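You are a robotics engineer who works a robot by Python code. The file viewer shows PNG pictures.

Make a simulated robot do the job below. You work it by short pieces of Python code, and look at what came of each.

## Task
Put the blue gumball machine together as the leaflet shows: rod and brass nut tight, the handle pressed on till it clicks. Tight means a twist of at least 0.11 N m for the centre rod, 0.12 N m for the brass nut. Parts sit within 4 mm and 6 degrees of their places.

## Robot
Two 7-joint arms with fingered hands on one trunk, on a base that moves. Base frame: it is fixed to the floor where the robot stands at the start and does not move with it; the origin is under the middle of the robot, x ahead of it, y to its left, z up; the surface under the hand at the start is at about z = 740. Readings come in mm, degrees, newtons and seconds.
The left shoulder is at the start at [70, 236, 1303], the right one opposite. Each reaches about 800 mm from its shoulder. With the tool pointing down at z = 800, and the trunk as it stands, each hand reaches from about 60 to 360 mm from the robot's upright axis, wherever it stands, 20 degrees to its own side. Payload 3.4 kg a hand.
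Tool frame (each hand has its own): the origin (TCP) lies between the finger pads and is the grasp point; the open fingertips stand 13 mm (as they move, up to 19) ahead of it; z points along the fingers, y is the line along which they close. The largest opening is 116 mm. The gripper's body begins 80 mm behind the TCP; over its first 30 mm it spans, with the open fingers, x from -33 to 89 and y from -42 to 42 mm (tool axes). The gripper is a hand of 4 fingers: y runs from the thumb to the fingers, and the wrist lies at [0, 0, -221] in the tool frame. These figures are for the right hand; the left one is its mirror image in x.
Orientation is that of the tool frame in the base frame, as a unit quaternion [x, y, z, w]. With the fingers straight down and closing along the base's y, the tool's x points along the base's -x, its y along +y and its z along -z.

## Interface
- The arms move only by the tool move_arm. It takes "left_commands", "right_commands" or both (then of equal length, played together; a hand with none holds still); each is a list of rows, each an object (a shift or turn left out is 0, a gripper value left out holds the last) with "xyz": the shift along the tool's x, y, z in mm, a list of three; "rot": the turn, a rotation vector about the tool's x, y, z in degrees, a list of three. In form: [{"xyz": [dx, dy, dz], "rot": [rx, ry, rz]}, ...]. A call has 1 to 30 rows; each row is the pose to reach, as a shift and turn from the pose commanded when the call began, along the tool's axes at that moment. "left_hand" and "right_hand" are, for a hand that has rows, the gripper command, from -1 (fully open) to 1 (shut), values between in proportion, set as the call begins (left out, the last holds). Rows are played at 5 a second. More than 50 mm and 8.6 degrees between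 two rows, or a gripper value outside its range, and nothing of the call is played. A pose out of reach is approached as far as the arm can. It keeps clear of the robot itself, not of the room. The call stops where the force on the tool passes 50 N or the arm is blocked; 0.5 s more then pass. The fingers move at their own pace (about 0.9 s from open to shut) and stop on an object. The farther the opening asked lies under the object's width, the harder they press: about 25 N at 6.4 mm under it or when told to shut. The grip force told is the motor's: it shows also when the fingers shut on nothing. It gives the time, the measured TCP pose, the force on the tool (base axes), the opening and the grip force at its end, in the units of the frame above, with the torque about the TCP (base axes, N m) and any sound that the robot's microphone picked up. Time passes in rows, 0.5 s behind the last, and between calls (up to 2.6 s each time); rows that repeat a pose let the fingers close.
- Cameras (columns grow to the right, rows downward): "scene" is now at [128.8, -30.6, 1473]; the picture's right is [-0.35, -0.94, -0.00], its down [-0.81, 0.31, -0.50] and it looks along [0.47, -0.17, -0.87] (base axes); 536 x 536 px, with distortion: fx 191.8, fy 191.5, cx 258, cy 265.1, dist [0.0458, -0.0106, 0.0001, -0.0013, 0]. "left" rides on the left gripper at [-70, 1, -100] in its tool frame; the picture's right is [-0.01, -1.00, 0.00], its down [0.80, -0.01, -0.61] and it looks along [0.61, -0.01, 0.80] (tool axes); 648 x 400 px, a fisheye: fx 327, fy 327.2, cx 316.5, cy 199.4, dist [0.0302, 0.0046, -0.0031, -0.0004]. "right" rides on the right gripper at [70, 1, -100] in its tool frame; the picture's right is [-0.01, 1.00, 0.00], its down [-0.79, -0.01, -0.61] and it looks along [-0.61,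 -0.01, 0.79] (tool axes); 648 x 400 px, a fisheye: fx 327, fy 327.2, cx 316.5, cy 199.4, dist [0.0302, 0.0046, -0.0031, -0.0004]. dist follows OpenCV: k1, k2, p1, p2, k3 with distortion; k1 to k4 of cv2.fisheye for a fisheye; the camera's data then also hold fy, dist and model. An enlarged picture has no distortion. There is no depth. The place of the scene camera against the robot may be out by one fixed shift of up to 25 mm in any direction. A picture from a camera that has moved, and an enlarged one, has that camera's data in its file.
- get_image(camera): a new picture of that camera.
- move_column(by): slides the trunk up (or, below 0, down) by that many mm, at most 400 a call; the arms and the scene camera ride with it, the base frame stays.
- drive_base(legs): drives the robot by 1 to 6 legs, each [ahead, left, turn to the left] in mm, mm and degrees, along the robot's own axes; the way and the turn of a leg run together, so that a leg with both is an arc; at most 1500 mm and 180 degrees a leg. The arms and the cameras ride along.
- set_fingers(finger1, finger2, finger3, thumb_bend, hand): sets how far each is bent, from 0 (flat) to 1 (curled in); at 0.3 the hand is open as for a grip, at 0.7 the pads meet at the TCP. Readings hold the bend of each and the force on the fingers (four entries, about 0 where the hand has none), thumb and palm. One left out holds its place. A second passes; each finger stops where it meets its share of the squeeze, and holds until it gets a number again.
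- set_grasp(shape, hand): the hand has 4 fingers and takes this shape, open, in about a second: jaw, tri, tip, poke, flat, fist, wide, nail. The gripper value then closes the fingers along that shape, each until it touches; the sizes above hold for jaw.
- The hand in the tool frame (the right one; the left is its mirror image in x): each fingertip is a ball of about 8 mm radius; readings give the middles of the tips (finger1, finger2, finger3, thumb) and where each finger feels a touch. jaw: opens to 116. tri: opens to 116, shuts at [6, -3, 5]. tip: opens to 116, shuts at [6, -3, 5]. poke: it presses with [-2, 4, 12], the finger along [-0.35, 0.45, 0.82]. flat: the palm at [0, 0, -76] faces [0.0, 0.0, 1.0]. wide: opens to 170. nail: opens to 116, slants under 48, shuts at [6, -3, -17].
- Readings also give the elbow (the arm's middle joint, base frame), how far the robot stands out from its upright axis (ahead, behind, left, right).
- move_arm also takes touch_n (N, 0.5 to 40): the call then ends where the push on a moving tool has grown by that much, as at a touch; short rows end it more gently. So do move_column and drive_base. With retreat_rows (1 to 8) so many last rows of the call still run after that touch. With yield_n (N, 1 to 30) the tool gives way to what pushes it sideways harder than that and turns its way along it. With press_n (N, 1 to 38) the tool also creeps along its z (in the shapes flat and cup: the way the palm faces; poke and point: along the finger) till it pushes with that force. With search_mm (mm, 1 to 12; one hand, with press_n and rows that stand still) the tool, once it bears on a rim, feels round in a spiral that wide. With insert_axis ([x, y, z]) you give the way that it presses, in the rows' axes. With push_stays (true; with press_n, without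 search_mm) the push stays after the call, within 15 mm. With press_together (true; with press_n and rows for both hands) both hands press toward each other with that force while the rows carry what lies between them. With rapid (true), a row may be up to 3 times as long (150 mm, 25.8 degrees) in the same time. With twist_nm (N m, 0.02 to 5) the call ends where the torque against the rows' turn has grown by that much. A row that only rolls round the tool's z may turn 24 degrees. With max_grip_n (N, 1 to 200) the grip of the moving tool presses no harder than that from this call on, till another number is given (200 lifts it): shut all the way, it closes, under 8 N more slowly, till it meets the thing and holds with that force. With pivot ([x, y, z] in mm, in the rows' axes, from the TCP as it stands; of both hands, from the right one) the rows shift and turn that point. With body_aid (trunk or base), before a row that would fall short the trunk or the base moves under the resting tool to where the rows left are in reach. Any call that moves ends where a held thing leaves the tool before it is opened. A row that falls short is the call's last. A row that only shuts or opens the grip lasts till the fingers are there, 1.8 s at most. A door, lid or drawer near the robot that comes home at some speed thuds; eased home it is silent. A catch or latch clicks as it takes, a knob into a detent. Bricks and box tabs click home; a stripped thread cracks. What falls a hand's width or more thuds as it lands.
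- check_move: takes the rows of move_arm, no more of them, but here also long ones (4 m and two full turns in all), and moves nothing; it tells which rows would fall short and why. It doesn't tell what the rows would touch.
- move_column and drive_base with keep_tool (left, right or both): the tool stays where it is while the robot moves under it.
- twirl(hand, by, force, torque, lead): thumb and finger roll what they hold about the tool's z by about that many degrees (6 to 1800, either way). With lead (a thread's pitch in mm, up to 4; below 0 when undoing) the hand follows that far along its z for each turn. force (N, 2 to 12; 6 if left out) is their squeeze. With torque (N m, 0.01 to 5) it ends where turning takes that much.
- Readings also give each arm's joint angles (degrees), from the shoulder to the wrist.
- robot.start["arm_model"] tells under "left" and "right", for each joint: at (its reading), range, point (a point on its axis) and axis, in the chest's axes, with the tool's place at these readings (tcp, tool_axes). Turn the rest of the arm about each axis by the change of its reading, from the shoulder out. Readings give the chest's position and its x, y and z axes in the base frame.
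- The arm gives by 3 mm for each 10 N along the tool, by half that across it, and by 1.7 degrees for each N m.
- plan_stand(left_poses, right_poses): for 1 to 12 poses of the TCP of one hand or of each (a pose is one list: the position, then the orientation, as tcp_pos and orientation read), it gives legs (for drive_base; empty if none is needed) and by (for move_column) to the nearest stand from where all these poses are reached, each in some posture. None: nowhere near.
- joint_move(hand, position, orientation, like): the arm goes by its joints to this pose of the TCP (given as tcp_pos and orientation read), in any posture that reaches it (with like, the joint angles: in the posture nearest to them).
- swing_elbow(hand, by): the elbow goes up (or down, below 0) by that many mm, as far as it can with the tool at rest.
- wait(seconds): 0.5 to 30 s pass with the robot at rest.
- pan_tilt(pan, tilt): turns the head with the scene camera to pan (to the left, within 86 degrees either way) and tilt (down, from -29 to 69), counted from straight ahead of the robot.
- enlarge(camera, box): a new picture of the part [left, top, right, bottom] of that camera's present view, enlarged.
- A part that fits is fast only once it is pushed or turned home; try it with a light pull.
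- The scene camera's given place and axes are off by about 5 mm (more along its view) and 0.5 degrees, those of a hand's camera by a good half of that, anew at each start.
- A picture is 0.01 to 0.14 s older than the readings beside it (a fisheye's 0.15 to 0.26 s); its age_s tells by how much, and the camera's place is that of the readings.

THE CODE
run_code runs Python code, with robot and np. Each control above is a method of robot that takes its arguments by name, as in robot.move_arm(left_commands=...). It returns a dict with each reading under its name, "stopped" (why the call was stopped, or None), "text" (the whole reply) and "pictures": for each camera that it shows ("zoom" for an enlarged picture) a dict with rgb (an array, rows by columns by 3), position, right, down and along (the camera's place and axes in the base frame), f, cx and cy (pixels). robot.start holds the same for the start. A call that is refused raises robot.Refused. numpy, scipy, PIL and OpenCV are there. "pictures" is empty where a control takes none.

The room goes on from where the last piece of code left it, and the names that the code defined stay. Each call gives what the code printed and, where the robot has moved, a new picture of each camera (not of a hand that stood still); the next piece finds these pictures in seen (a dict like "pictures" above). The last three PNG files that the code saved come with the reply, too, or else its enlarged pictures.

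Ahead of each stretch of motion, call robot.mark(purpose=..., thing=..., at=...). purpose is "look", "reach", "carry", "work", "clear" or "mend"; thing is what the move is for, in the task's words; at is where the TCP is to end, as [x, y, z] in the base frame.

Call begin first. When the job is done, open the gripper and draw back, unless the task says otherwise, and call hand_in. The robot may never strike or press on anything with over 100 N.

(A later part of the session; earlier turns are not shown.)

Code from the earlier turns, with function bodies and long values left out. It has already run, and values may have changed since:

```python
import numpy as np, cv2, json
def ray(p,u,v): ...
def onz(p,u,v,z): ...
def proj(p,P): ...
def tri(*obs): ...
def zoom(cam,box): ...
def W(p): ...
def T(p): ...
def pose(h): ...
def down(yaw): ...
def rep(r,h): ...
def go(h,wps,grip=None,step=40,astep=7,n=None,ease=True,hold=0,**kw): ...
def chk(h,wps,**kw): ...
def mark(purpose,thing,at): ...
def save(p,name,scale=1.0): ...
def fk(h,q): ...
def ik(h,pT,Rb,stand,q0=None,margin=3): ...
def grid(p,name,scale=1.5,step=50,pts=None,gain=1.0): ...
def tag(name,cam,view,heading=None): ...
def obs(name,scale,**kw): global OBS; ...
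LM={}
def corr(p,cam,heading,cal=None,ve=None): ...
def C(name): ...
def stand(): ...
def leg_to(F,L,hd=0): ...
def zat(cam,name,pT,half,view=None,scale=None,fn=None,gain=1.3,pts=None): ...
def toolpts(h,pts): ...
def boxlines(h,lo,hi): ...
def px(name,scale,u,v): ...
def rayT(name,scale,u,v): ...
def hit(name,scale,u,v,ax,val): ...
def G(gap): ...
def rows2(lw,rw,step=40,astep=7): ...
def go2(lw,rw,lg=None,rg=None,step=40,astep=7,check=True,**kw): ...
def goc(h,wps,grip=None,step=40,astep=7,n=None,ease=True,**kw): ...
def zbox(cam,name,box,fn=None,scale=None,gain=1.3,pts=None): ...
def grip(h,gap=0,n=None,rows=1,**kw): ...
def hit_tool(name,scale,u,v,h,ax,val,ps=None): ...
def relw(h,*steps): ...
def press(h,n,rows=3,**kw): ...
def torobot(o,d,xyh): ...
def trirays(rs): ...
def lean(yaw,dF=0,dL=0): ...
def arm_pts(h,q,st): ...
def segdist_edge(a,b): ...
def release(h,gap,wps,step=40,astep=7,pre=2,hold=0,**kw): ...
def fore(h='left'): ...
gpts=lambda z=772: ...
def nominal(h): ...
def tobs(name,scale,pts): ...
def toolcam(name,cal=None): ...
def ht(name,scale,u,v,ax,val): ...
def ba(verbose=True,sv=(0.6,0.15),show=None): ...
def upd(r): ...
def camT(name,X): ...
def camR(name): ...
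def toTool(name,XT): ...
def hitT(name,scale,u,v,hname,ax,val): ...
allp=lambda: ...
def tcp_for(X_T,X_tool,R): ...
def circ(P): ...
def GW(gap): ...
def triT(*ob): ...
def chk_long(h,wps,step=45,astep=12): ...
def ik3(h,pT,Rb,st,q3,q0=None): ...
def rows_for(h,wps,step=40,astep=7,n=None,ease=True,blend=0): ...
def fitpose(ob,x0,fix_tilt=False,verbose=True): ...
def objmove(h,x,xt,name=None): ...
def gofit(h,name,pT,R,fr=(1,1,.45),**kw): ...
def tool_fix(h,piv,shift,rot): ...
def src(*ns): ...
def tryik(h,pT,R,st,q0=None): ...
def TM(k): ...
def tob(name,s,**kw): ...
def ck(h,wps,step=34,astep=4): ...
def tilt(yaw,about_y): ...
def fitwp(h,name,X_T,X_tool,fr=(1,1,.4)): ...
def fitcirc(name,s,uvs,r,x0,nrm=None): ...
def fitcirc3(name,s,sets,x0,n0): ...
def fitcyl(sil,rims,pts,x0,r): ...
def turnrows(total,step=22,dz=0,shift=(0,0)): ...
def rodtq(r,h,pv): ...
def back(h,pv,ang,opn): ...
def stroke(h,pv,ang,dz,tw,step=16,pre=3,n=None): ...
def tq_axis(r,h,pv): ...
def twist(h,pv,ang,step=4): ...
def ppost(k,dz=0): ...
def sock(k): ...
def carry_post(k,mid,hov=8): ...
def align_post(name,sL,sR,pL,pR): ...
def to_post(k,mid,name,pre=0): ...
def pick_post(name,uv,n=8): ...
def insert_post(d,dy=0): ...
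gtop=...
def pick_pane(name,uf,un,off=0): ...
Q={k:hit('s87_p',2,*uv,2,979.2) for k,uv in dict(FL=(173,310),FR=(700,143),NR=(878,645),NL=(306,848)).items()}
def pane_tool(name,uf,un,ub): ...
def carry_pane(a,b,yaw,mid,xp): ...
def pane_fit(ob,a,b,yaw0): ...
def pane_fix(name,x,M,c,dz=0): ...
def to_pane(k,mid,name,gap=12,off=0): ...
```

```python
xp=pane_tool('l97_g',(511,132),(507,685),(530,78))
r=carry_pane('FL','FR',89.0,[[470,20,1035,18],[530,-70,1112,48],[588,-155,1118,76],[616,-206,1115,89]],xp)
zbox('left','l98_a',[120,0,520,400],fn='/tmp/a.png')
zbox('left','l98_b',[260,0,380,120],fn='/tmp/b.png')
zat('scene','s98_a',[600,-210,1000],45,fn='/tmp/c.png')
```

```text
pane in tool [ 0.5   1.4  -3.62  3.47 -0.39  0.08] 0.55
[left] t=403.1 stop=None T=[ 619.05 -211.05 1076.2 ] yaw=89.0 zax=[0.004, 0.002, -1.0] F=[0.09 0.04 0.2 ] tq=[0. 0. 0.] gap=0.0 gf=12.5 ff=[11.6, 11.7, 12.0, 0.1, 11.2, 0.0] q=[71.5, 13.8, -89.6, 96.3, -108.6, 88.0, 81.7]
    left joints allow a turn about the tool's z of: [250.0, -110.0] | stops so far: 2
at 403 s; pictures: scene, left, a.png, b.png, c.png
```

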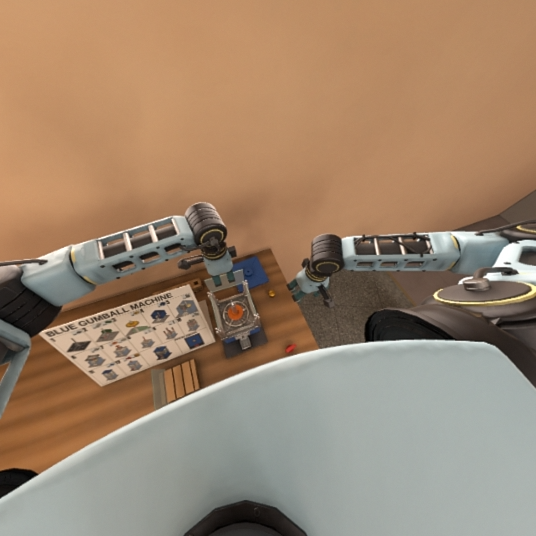

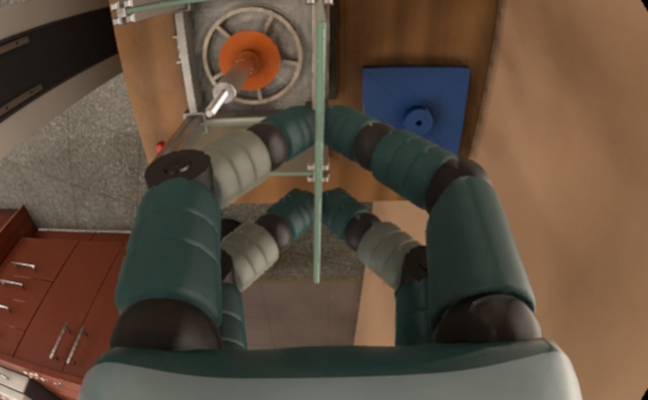

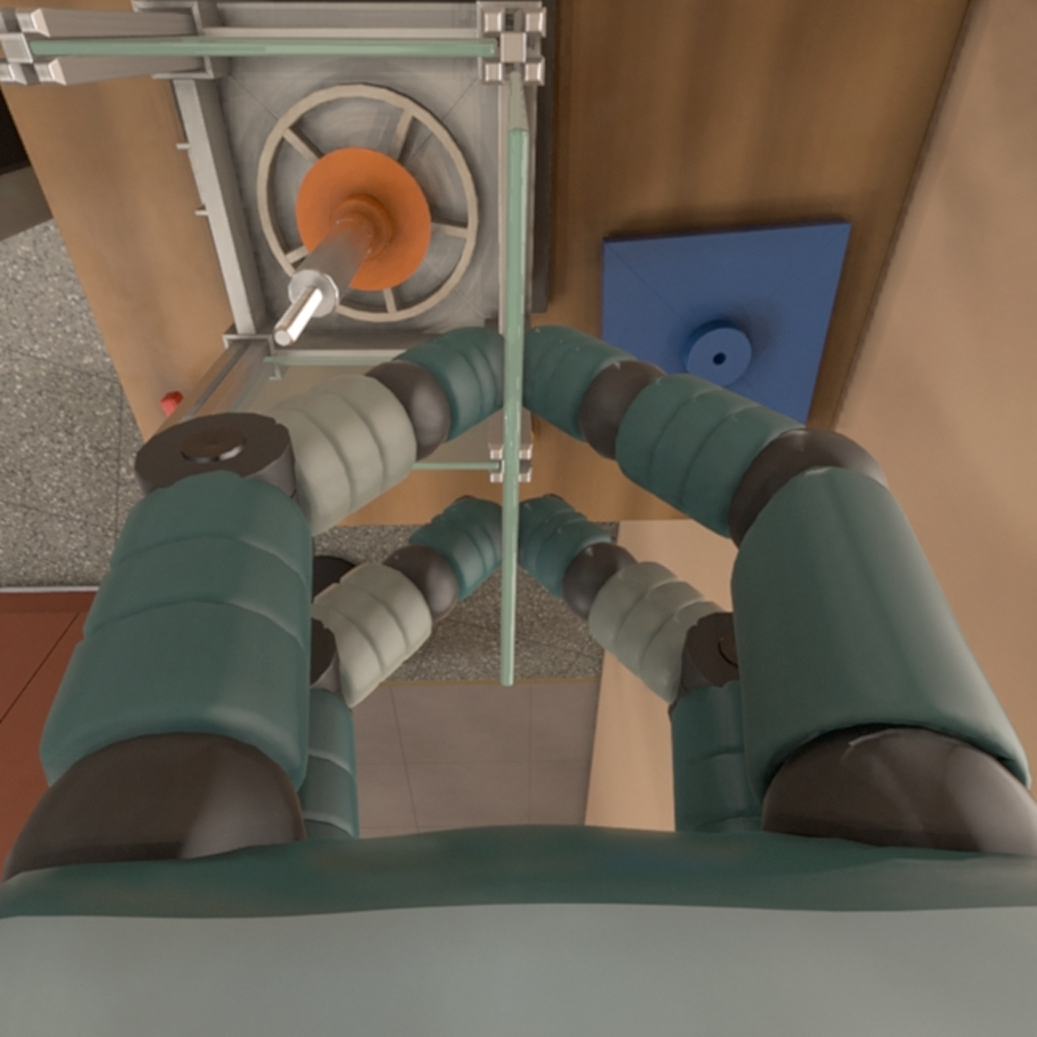

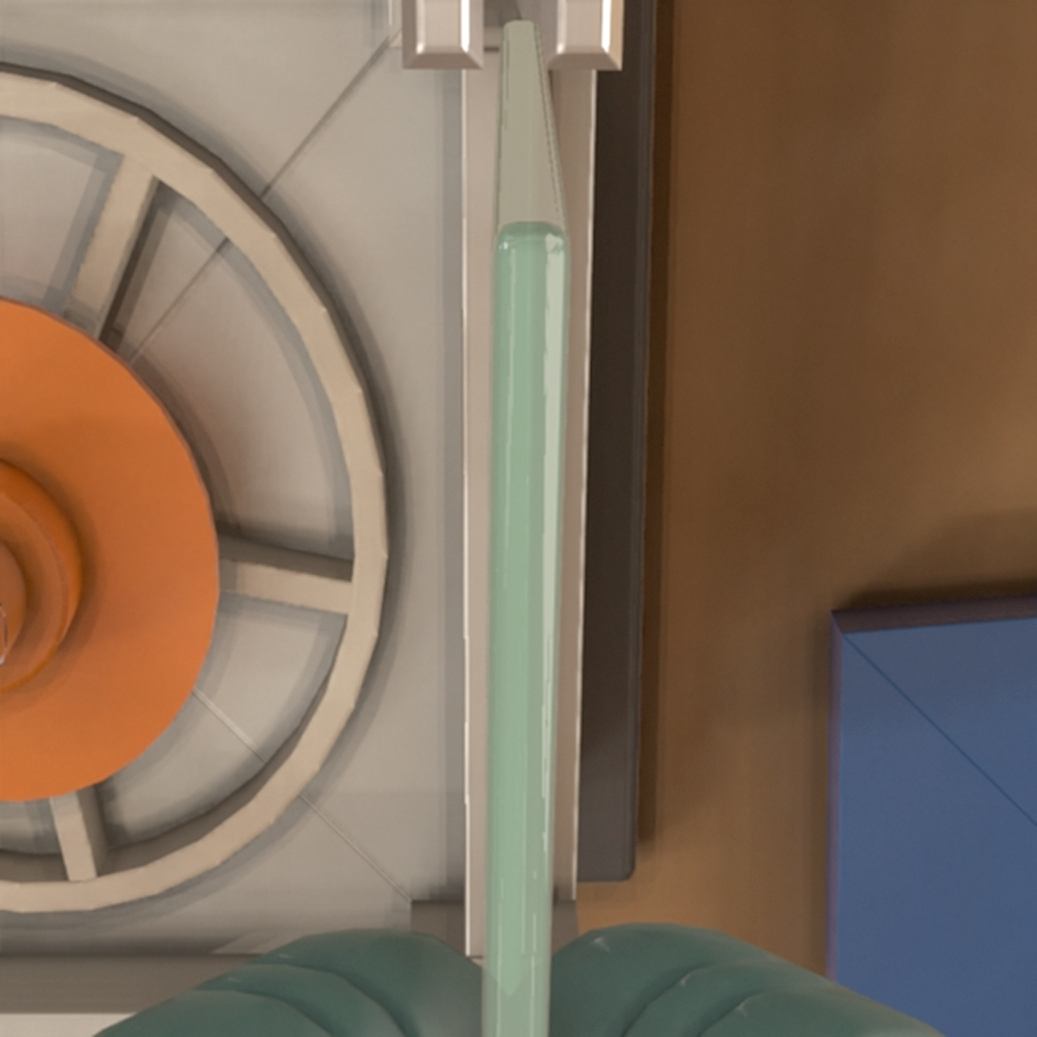

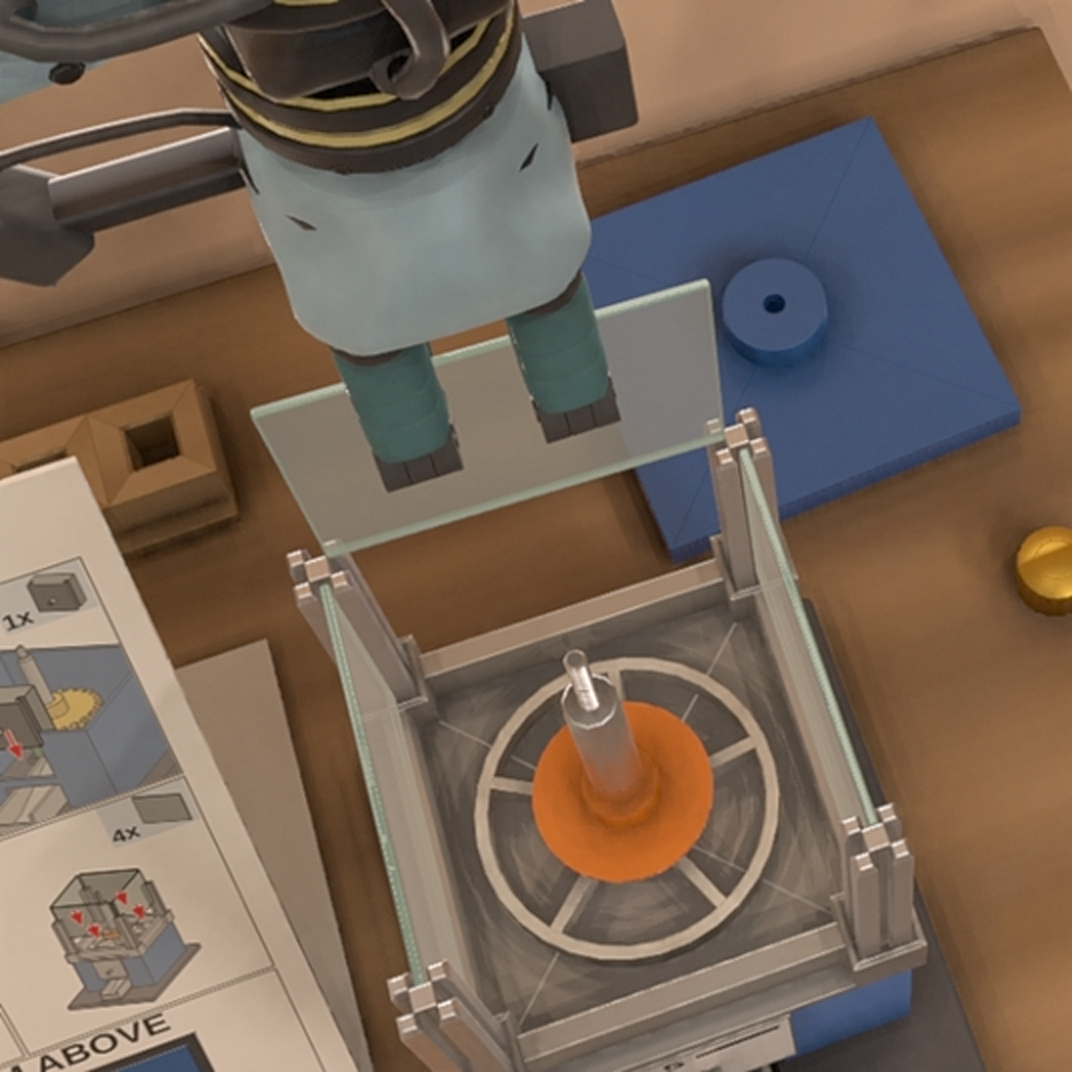

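```python
obs('l98_a',1.6,QFL=(513,46),QNL=(17,47),QFR=(511,464),rod_top=(283,338))
obs('s98_a',2,QFL=(317,569),QNL=(421,997),QNR=(875,837),QFR=(736,436),rod_top=(575,659))
ba(sv=(1.1,0.15),verbose=False)
for k in ['QFL','QFR','QNR','QNL','rod_top']: print(k,LM[k].round(1))
x,M,c=pane_fit([('l98_b',1.6,(519,21),(1,0)),('l98_b',1.6,(532,228),(1,1)),('l98_a',1.6,(507,684),(-1,1)),('s98_a',2,(252,410),(1,1)),('s98_a',2,(708,282),(-1,1)),('s98_a',2,(329,555),(1,0)),('s98_a',2,(724,437),(-1,0))],'FL','FR',0)
x2,M,c=pane_fit([('l98_b',1.6,(519,21),(1,0)),('l98_b',1.6,(532,228),(1,1)),('l98_a',1.6,(507,684),(-1,1))],'FL','FR',0)
print(camT('l98_a',[0,0,0]))
```

```text
QFL [ 620.6 -148.6  978.7]
QFR [ 618.7 -272.9  978.8]
QNR [ 494.9 -271.2  978.5]
QNL [ 496.7 -146.9  978.4]
rod_top [ 557.5 -210.  1012. ]
foot along/across/up [-0.35  0.16  6.17] roll,pitch,yaw [-0.8  -1.03 -0.71] res 1.3 ends across [np.float64(-0.54), np.float64(0.86)]
foot along/across/up [-0.33  0.05  6.35] roll,pitch,yaw [-0.82 -1.04 -0.62] res 1.0 ends across [np.float64(-0.57), np.float64(0.67)]
[ 618.91 -212.56 1077.29]
at 403 s; pictures: none, as the robot has not moved
```

```python
p1,R1=pane_fix('l98_a',x*np.array([1,1,1,.85,.85,.85]),M,c)
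mark('carry','pane',p1+[0,0,-103])
r=go('left',[(p1,R1),(p1+[0,0,-.5],R1),(p1+[0,0,-22],R1)],step=3.5,touch_n=3,ease=False)
if not r['stopped']:
    r=go('left',[(p1+[0,0,-92],R1),(p1+[0,0,-104],R1)],step=6,touch_n=4,ease=False)
zbox('left','l99_a',[120,0,520,400],fn='/tmp/a.png')
zat('scene','s99_a',[430,85,830],45,fn='/tmp/b.png')
```

```text
hand shift [1.3 1.7 0. ]
[left] t=405.0 stop=None T=[ 621.16 -209.58 1053.9 ] yaw=89.5 zax=[-0.012, -0.011, -1.0] F=[-0.37  0.39 -1.2 ] tq=[-0.    0.01 -0.01] gap=0.0 gf=11.5 ff=[11.5, 11.8, 12.0, 0.1, 11.2, 0.0] q=[69.5, 14.1, -90.7, 94.3, -109.6, 85.5, 80.4]
    left joints allow a turn about the tool's z of: [250.0, -120.0] | stops so far: 2
[left] t=408.8 stop=None T=[ 617.95 -207.4   974.1 ] yaw=89.3 zax=[-0.007, -0.01, -1.0] F=[ 0.46 -0.36 -0.3 ] tq=[-0.01 -0.01 -0.01] gap=0.0 gf=12.2 ff=[11.6, 11.8, 12.4, 0.1, 11.1, 0.0] q=[62.7, 11.8, -96.1, 85.7, -116.0, 76.7, 77.7]
    left joints allow a turn about the tool's z of: [250.0, -120.0] | stops so far: 2
at 409 s; pictures: scene, left, a.png, b.png
```

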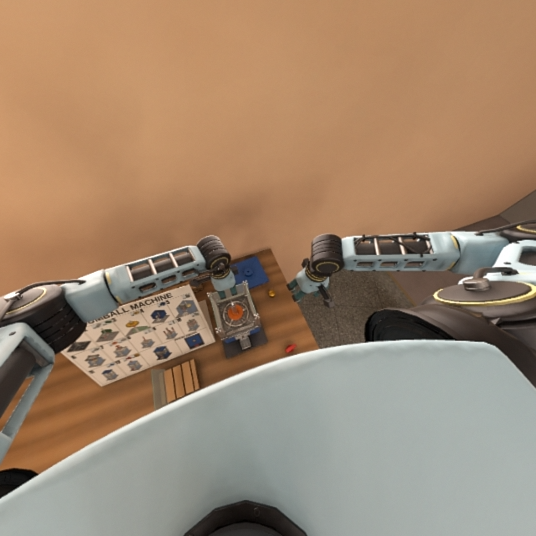

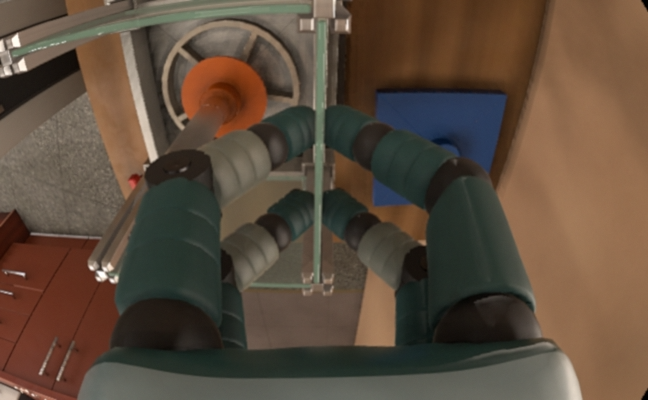

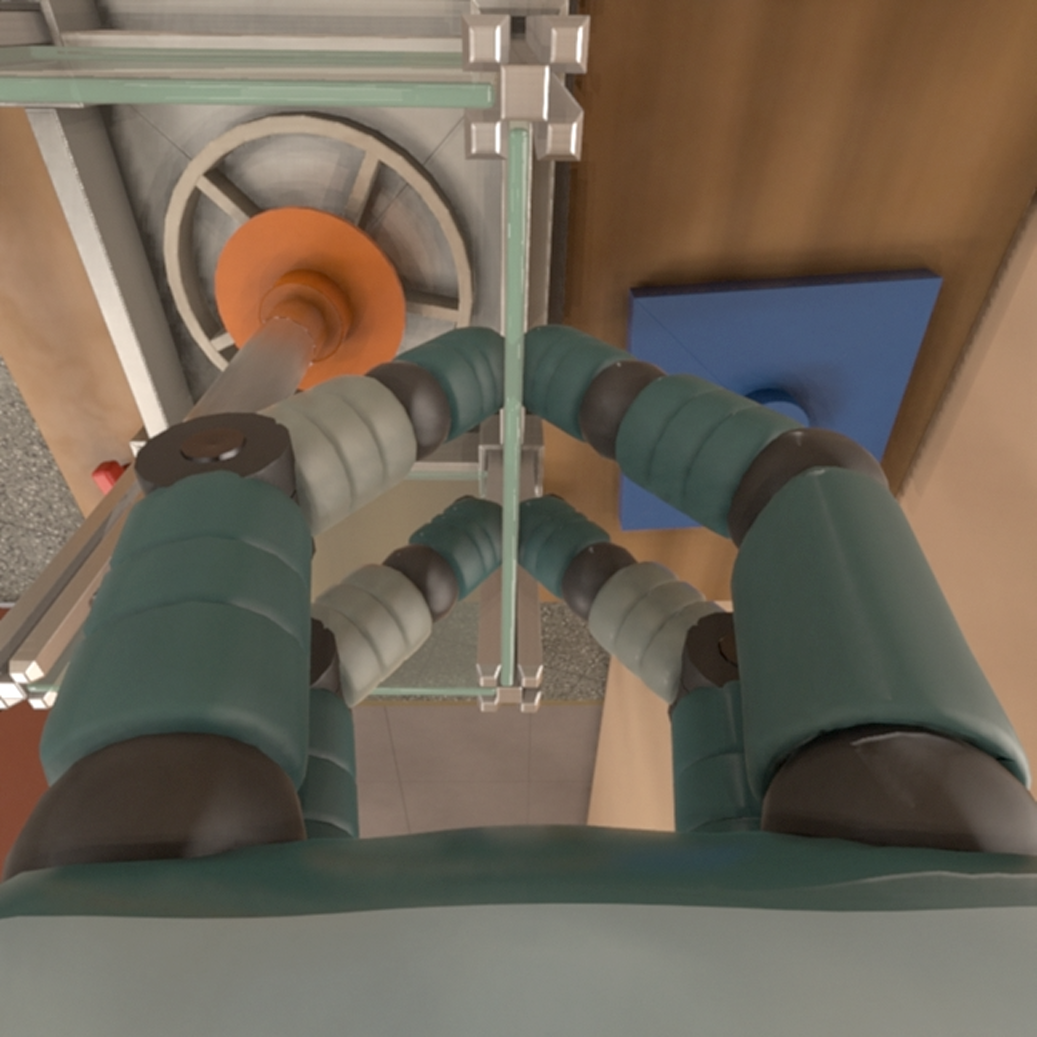

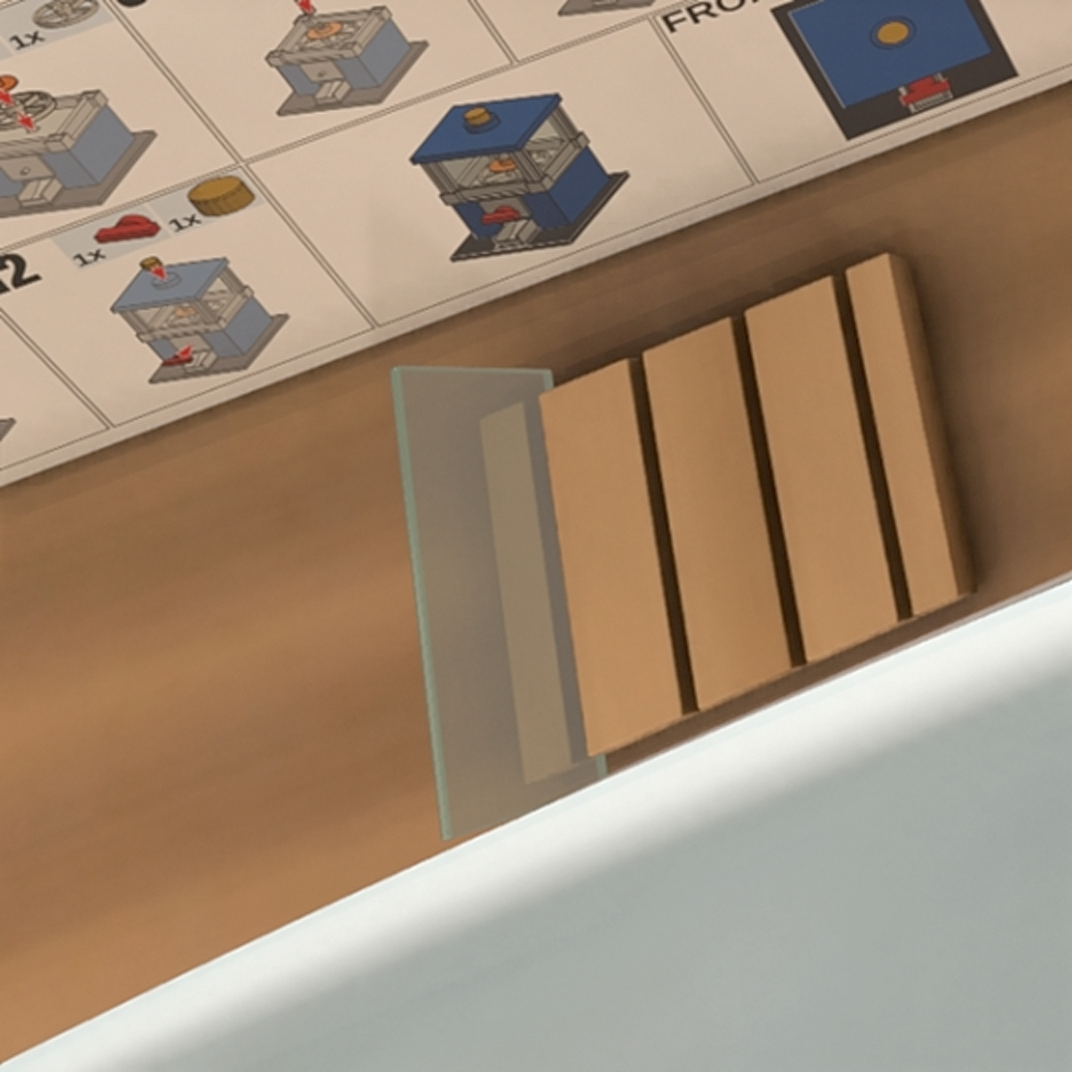

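```python
LM['G4_f']=hit('s99_a',2,396,369,2,845.3);LM['G4_n']=hit('s99_a',2,446,838,2,845.3);print(gtop('G4'))
to_pane('G4',[[606,-200,1040,86],[540,-115,1042,58],[465,0,1000,24],[432,90,935,3]],'l100_h',gap=14,off=-2)
```

```text
[427.38 107.56 845.3 ]
[left] t=413.7 stop=None T=[428.54 101.39 870.1 ] yaw=1.0 zax=[-0.003, -0.005, -1.0] F=[ 0.22 -0.02  0.6 ] tq=[-0.02  0.02  0.02] gap=14.9 gf=0.1 ff=[0.1, 0.0, 0.0, 0.1, 0.0, 0.0] q=[54.2, 69.6, -123.9, 118.8, -149.0, 45.6, -9.6]
    left joints allow a turn about the tool's z of: [170.0, -190.0] | stops so far: 2
at 414 s; pictures: scene, left, a.png
```

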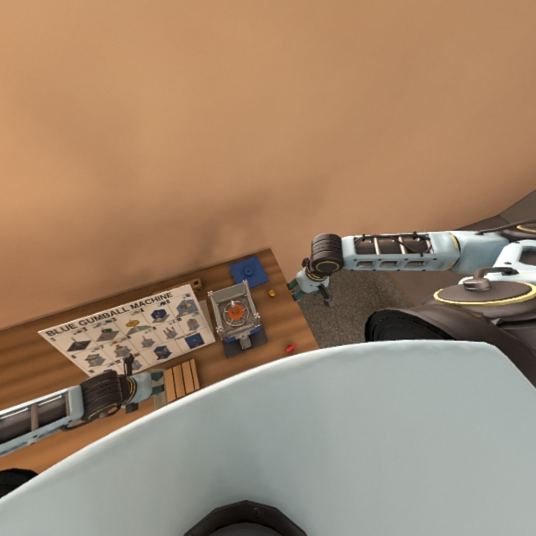

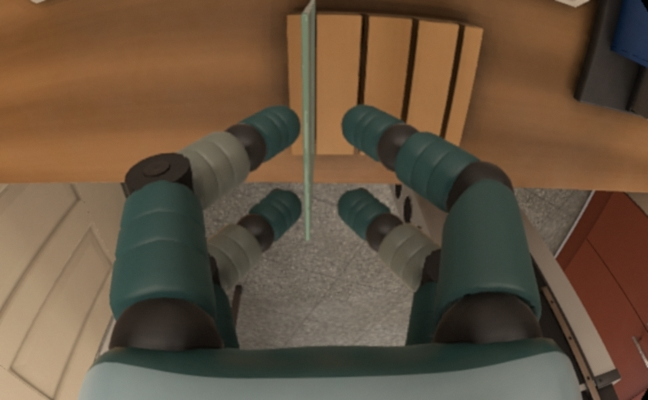

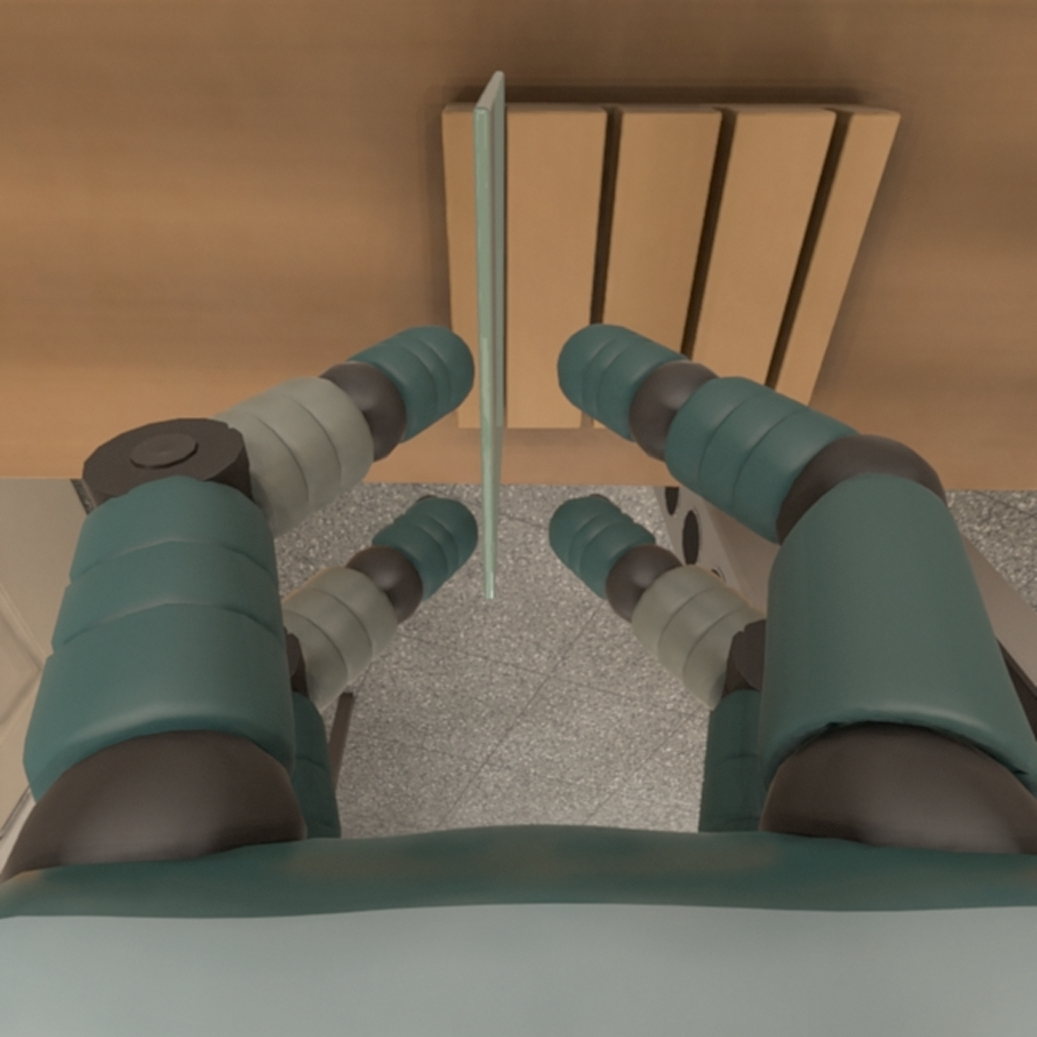

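```python
r=pick_pane('l100_h',(482,110),(489,597),off=-2.5)
zbox('left','l101_g',[120,0,520,400],fn='/tmp/a.png')
```

```text
pane [484.9 108.7 845.8] [371.7 107.2 845.8] len 113.2 yaw 0.8
left d [  0.1   3.5 -28.7]
[left] t=416.4 stop=None T=[428.53 104.72 841.6 ] yaw=1.0 zax=[-0.005, -0.005, -1.0] F=[ 0.74 -0.25  0.  ] tq=[0.02 0.04 0.02] gap=14.9 gf=0.0 ff=[0.0, 0.0, 0.0, 0.1, 0.0, 0.1] q=[50.4, 65.2, -123.2, 111.9, -150.7, 42.0, -7.5]
    left joints allow a turn about the tool's z of: [180.0, -200.0] | stops so far: 2
[left] t=417.6 stop=None T=[428.74 104.48 841.4 ] yaw=1.0 zax=[-0.005, -0.005, -1.0] F=[ 0.91 -0.4   0.  ] tq=[ 0.03 -0.02  0.03] gap=0.6 gf=12.0 ff=[10.4, 10.5, 10.7, 0.0, 10.1, 0.0] q=[50.4, 65.1, -123.2, 111.9, -150.7, 42.0, -7.4]
    left joints allow a turn about the tool's z of: [180.0, -200.0] | stops so far: 2
   tips [[-18.8, 6.9, 4.1], [19.0, 7.0, 4.0], [19.9, -5.9, 3.5], [-18.6, -7.3, 4.2]]
at 418 s; pictures: scene, left, a.png
```

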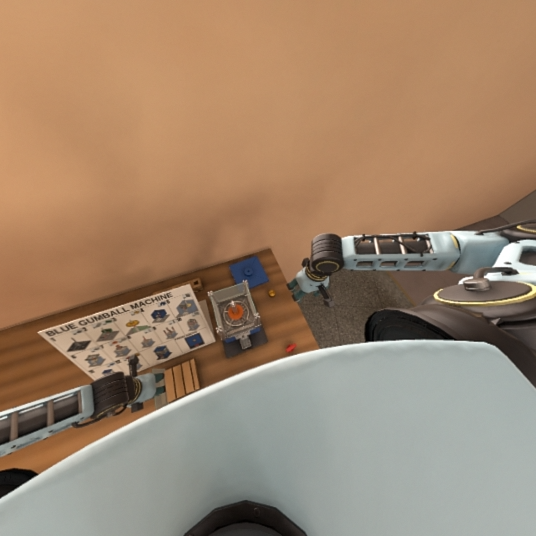

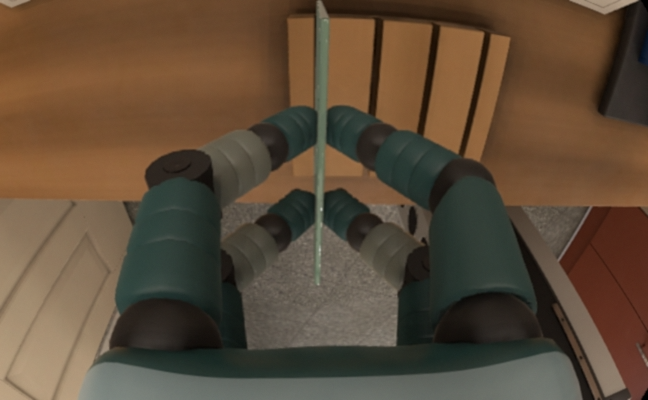

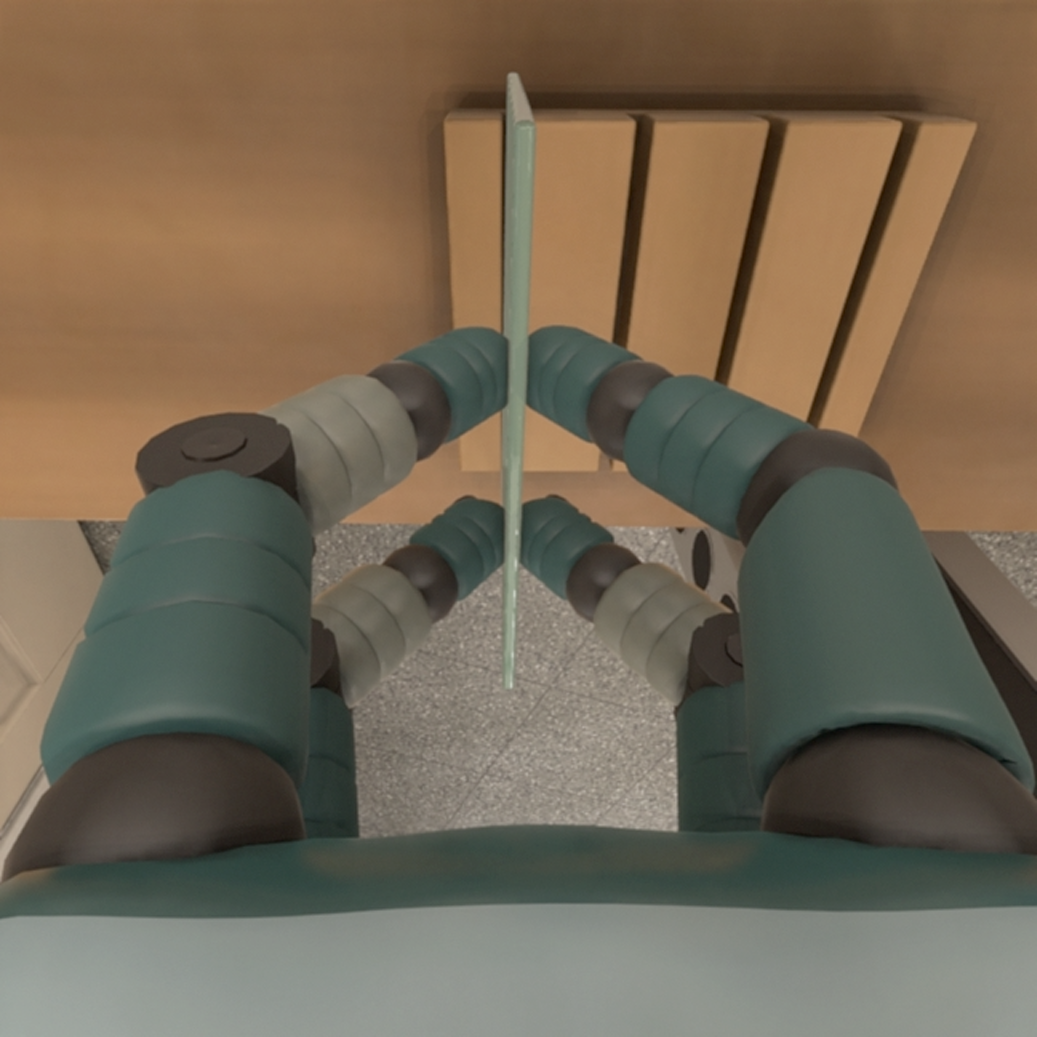

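```python
xp=pane_tool('l101_g',(526,124),(509,688),(513,75))
r=carry_pane('NL','NR',89.2,[[478,30,1003,16],[500,-42,1060,45],[500,-98,1093,72],[496,-185,1097,88]],xp)
zbox('left','l102_a',[120,0,520,400],fn='/tmp/a.png')
zbox('left','l102_b',[260,0,380,120],fn='/tmp/b.png')
zat('scene','s102_a',[515,-210,1000],45,fn='/tmp/c.png')
```

```text
pane in tool [-0.51  0.23 -5.05 -0.21 -0.17  0.79] 0.24
[left] t=422.6 stop=None T=[ 493.35 -206.06 1075.6 ] yaw=89.3 zax=[0.003, 0.001, -1.0] F=[-0.11 -0.26 -0.4 ] tq=[0.01 0.   0.  ] gap=0.6 gf=12.1 ff=[10.4, 10.5, 10.8, 0.0, 10.2, 0.0] q=[64.9, 16.0, -92.2, 120.0, -115.8, 94.2, 102.7]
    left joints allow a turn about the tool's z of: [280.0, -80.0] | stops so far: 2
at 423 s; pictures: scene, left, a.png, b.png, c.png
```

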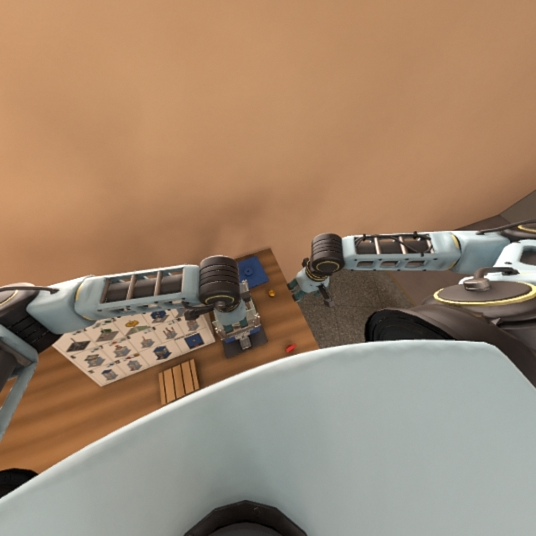

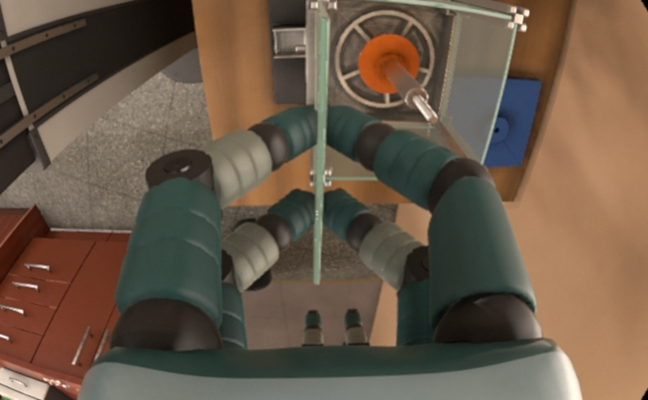

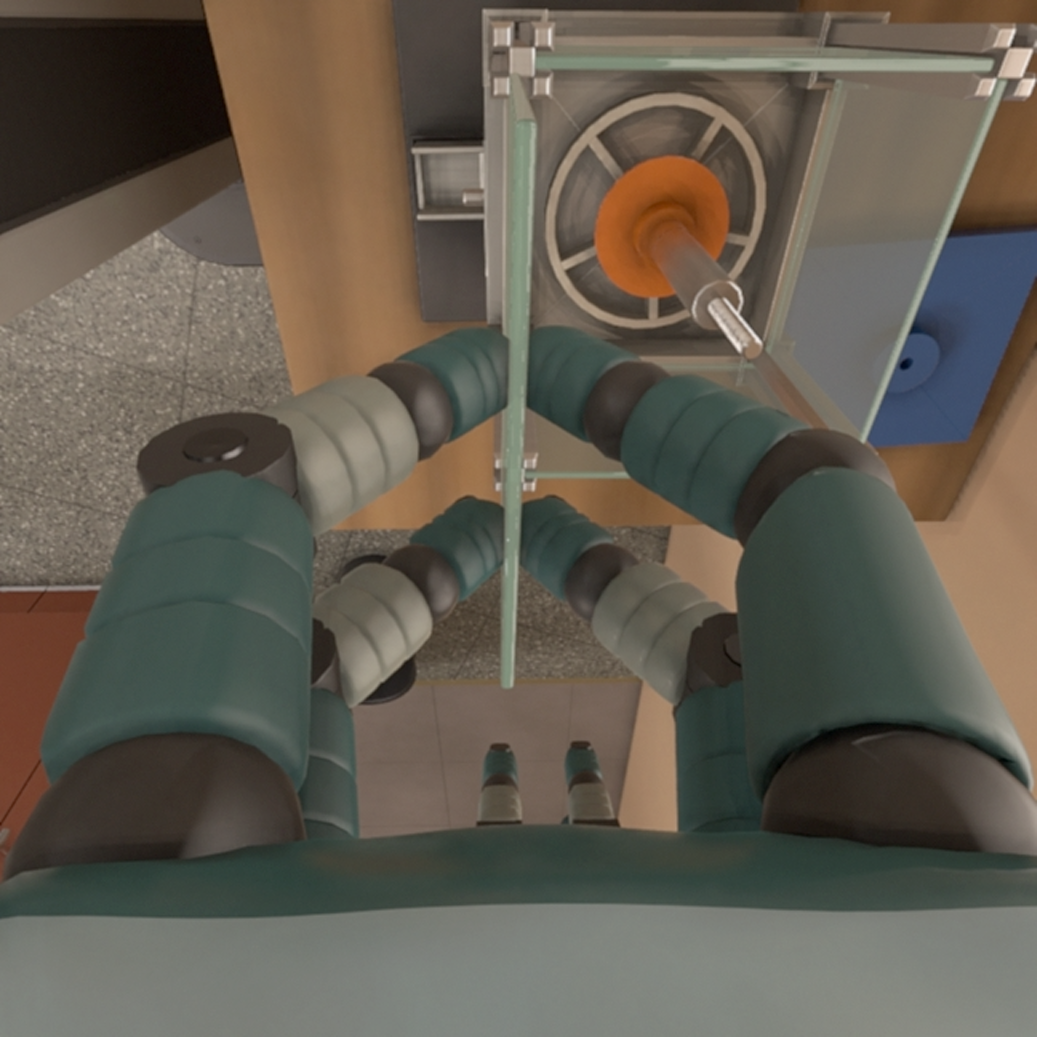

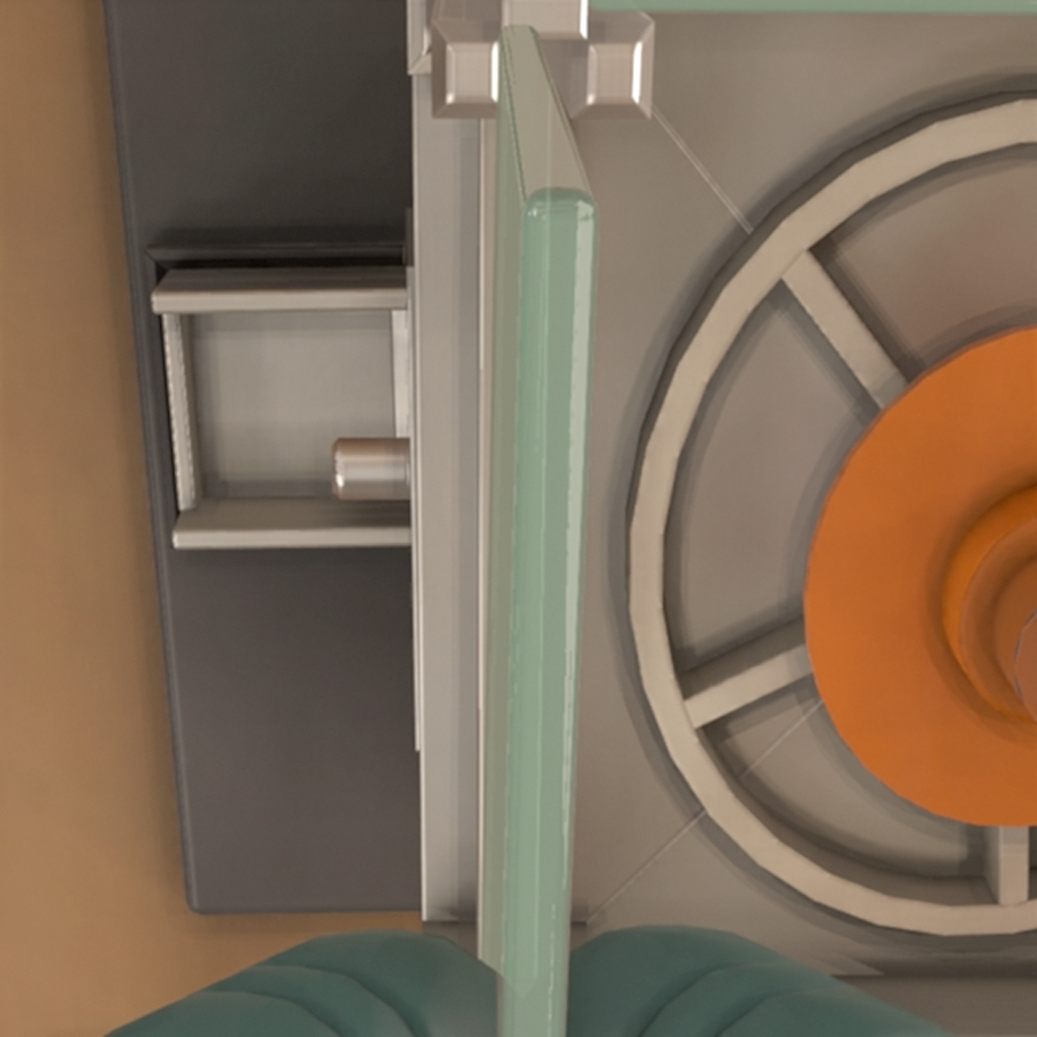

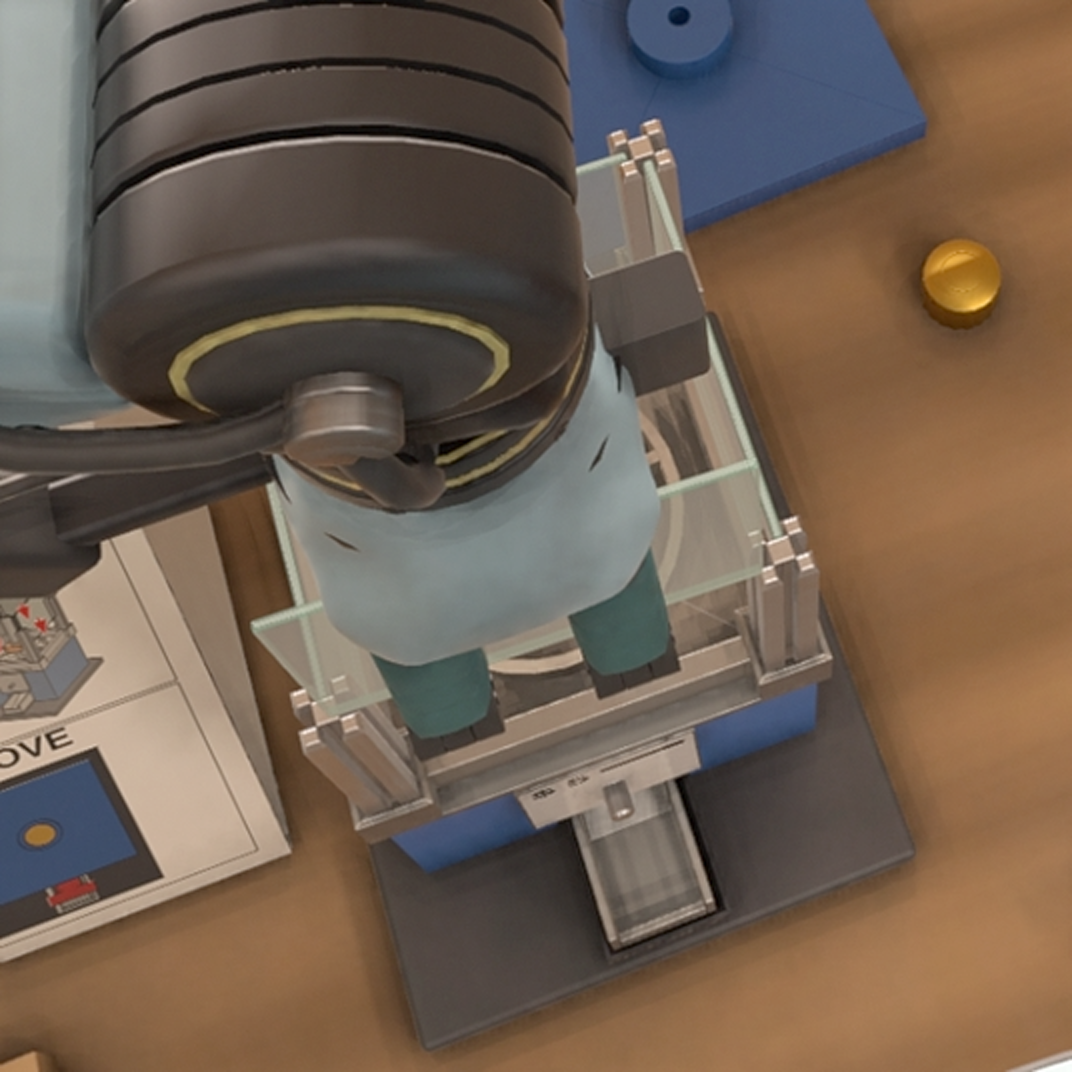

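```python
obs('l102_a',1.6,QNL=(522,61),QFL=(1013,62),QNR=(517,472),rod_top=(753,351))
obs('s102_a',2,QNL=(325,712),QNR=(779,550),QFR=(641,147))
ba(sv=(1.1,0.15),verbose=False)
for k in ['QFL','QFR','QNR','QNL','rod_top']: print(k,LM[k].round(1))
Q['NL'][:2]=LM['QNL'][:2];Q['NR'][:2]=LM['QNR'][:2]
x,M,c=pane_fit([('l102_b',1.6,(518,27),(1,0)),('l102_b',1.6,(560,194),(1,1)),('l102_a',1.6,(507,688),(-1,1)),('s102_a',2,(253,625),(1,1)),('s102_a',2,(755,463),(-1,1)),('s102_a',2,(761,569),(-1,0))],'NL','NR',0)
x2,M,c=pane_fit([('l102_b',1.6,(518,27),(1,0)),('l102_b',1.6,(560,194),(1,1)),('l102_a',1.6,(507,688),(-1,1))],'NL','NR',0)
print(camT('l102_a',[0,0,0]))
```

```text
QFL [ 620.6 -148.5  978.6]
QFR [ 618.7 -272.9  978.8]
QNR [ 494.9 -271.   978.3]
QNL [ 496.7 -146.8  978.4]
rod_top [ 557.6 -209.9 1011.9]
foot along/across/up [2.38 3.28 5.2 ] roll,pitch,yaw [-0.13  0.06 -1.1 ] res 0.7 ends across [np.float64(2.17), np.float64(4.39)]
foot along/across/up [2.37 3.25 5.12] roll,pitch,yaw [-0.13  0.06 -1.08] res 0.1 ends across [np.float64(2.16), np.float64(4.34)]
[ 492.82 -207.31 1074.9 ]
at 423 s; pictures: none, as the robot has not moved
```

```python
p1,R1=pane_fix('l102_a',x*np.array([.9,.9,1,.85,.85,.85]),M,c)
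mark('carry','pane',p1+[0,0,-102])
r=go('left',[(p1,R1),(p1+[0,0,-.3],R1),(p1+[0,0,-.6],R1),(p1+[0,0,-20],R1)],step=3.0,touch_n=3,ease=False)
if not r['stopped']:
    r=go('left',[(p1+[0,0,-91],R1),(p1+[0,0,-103],R1)],step=6,touch_n=4,ease=False)
zbox('left','l103_a',[120,0,520,400],fn='/tmp/a.png')
zat('scene','s103_a',[560,-300,860],75,fn='/tmp/b.png')
```

```text
hand shift [ 3.1 -2.3 -0. ]
[left] t=424.6 stop=None T=[ 496.42 -210.34 1056.1 ] yaw=90.3 zax=[0.001, 0.002, -1.0] F=[-0.2   0.24 -0.8 ] tq=[ 0.03 -0.02  0.02] gap=0.5 gf=11.9 ff=[10.4, 10.6, 10.7, 0.0, 10.2, 0.0] q=[63.5, 15.3, -93.8, 117.2, -117.8, 92.4, 102.4]
    left joints allow a turn about the tool's z of: [280.0, -90.0] | stops so far: 2
[left] t=428.7 stop=None T=[ 497.   -207.43  973.2 ] yaw=90.2 zax=[0.001, 0.002, -1.0] F=[ 0.27 -0.43 -1.2 ] tq=[-0.01  0.02  0.02] gap=0.4 gf=11.9 ff=[10.4, 11.1, 10.6, 0.1, 10.3, 0.0] q=[57.2, 14.9, -101.2, 107.9, -126.6, 82.9, 98.7]
    left joints allow a turn about the tool's z of: [290.0, -100.0] | stops so far: 2
at 429 s; pictures: scene, left, a.png, b.png
```

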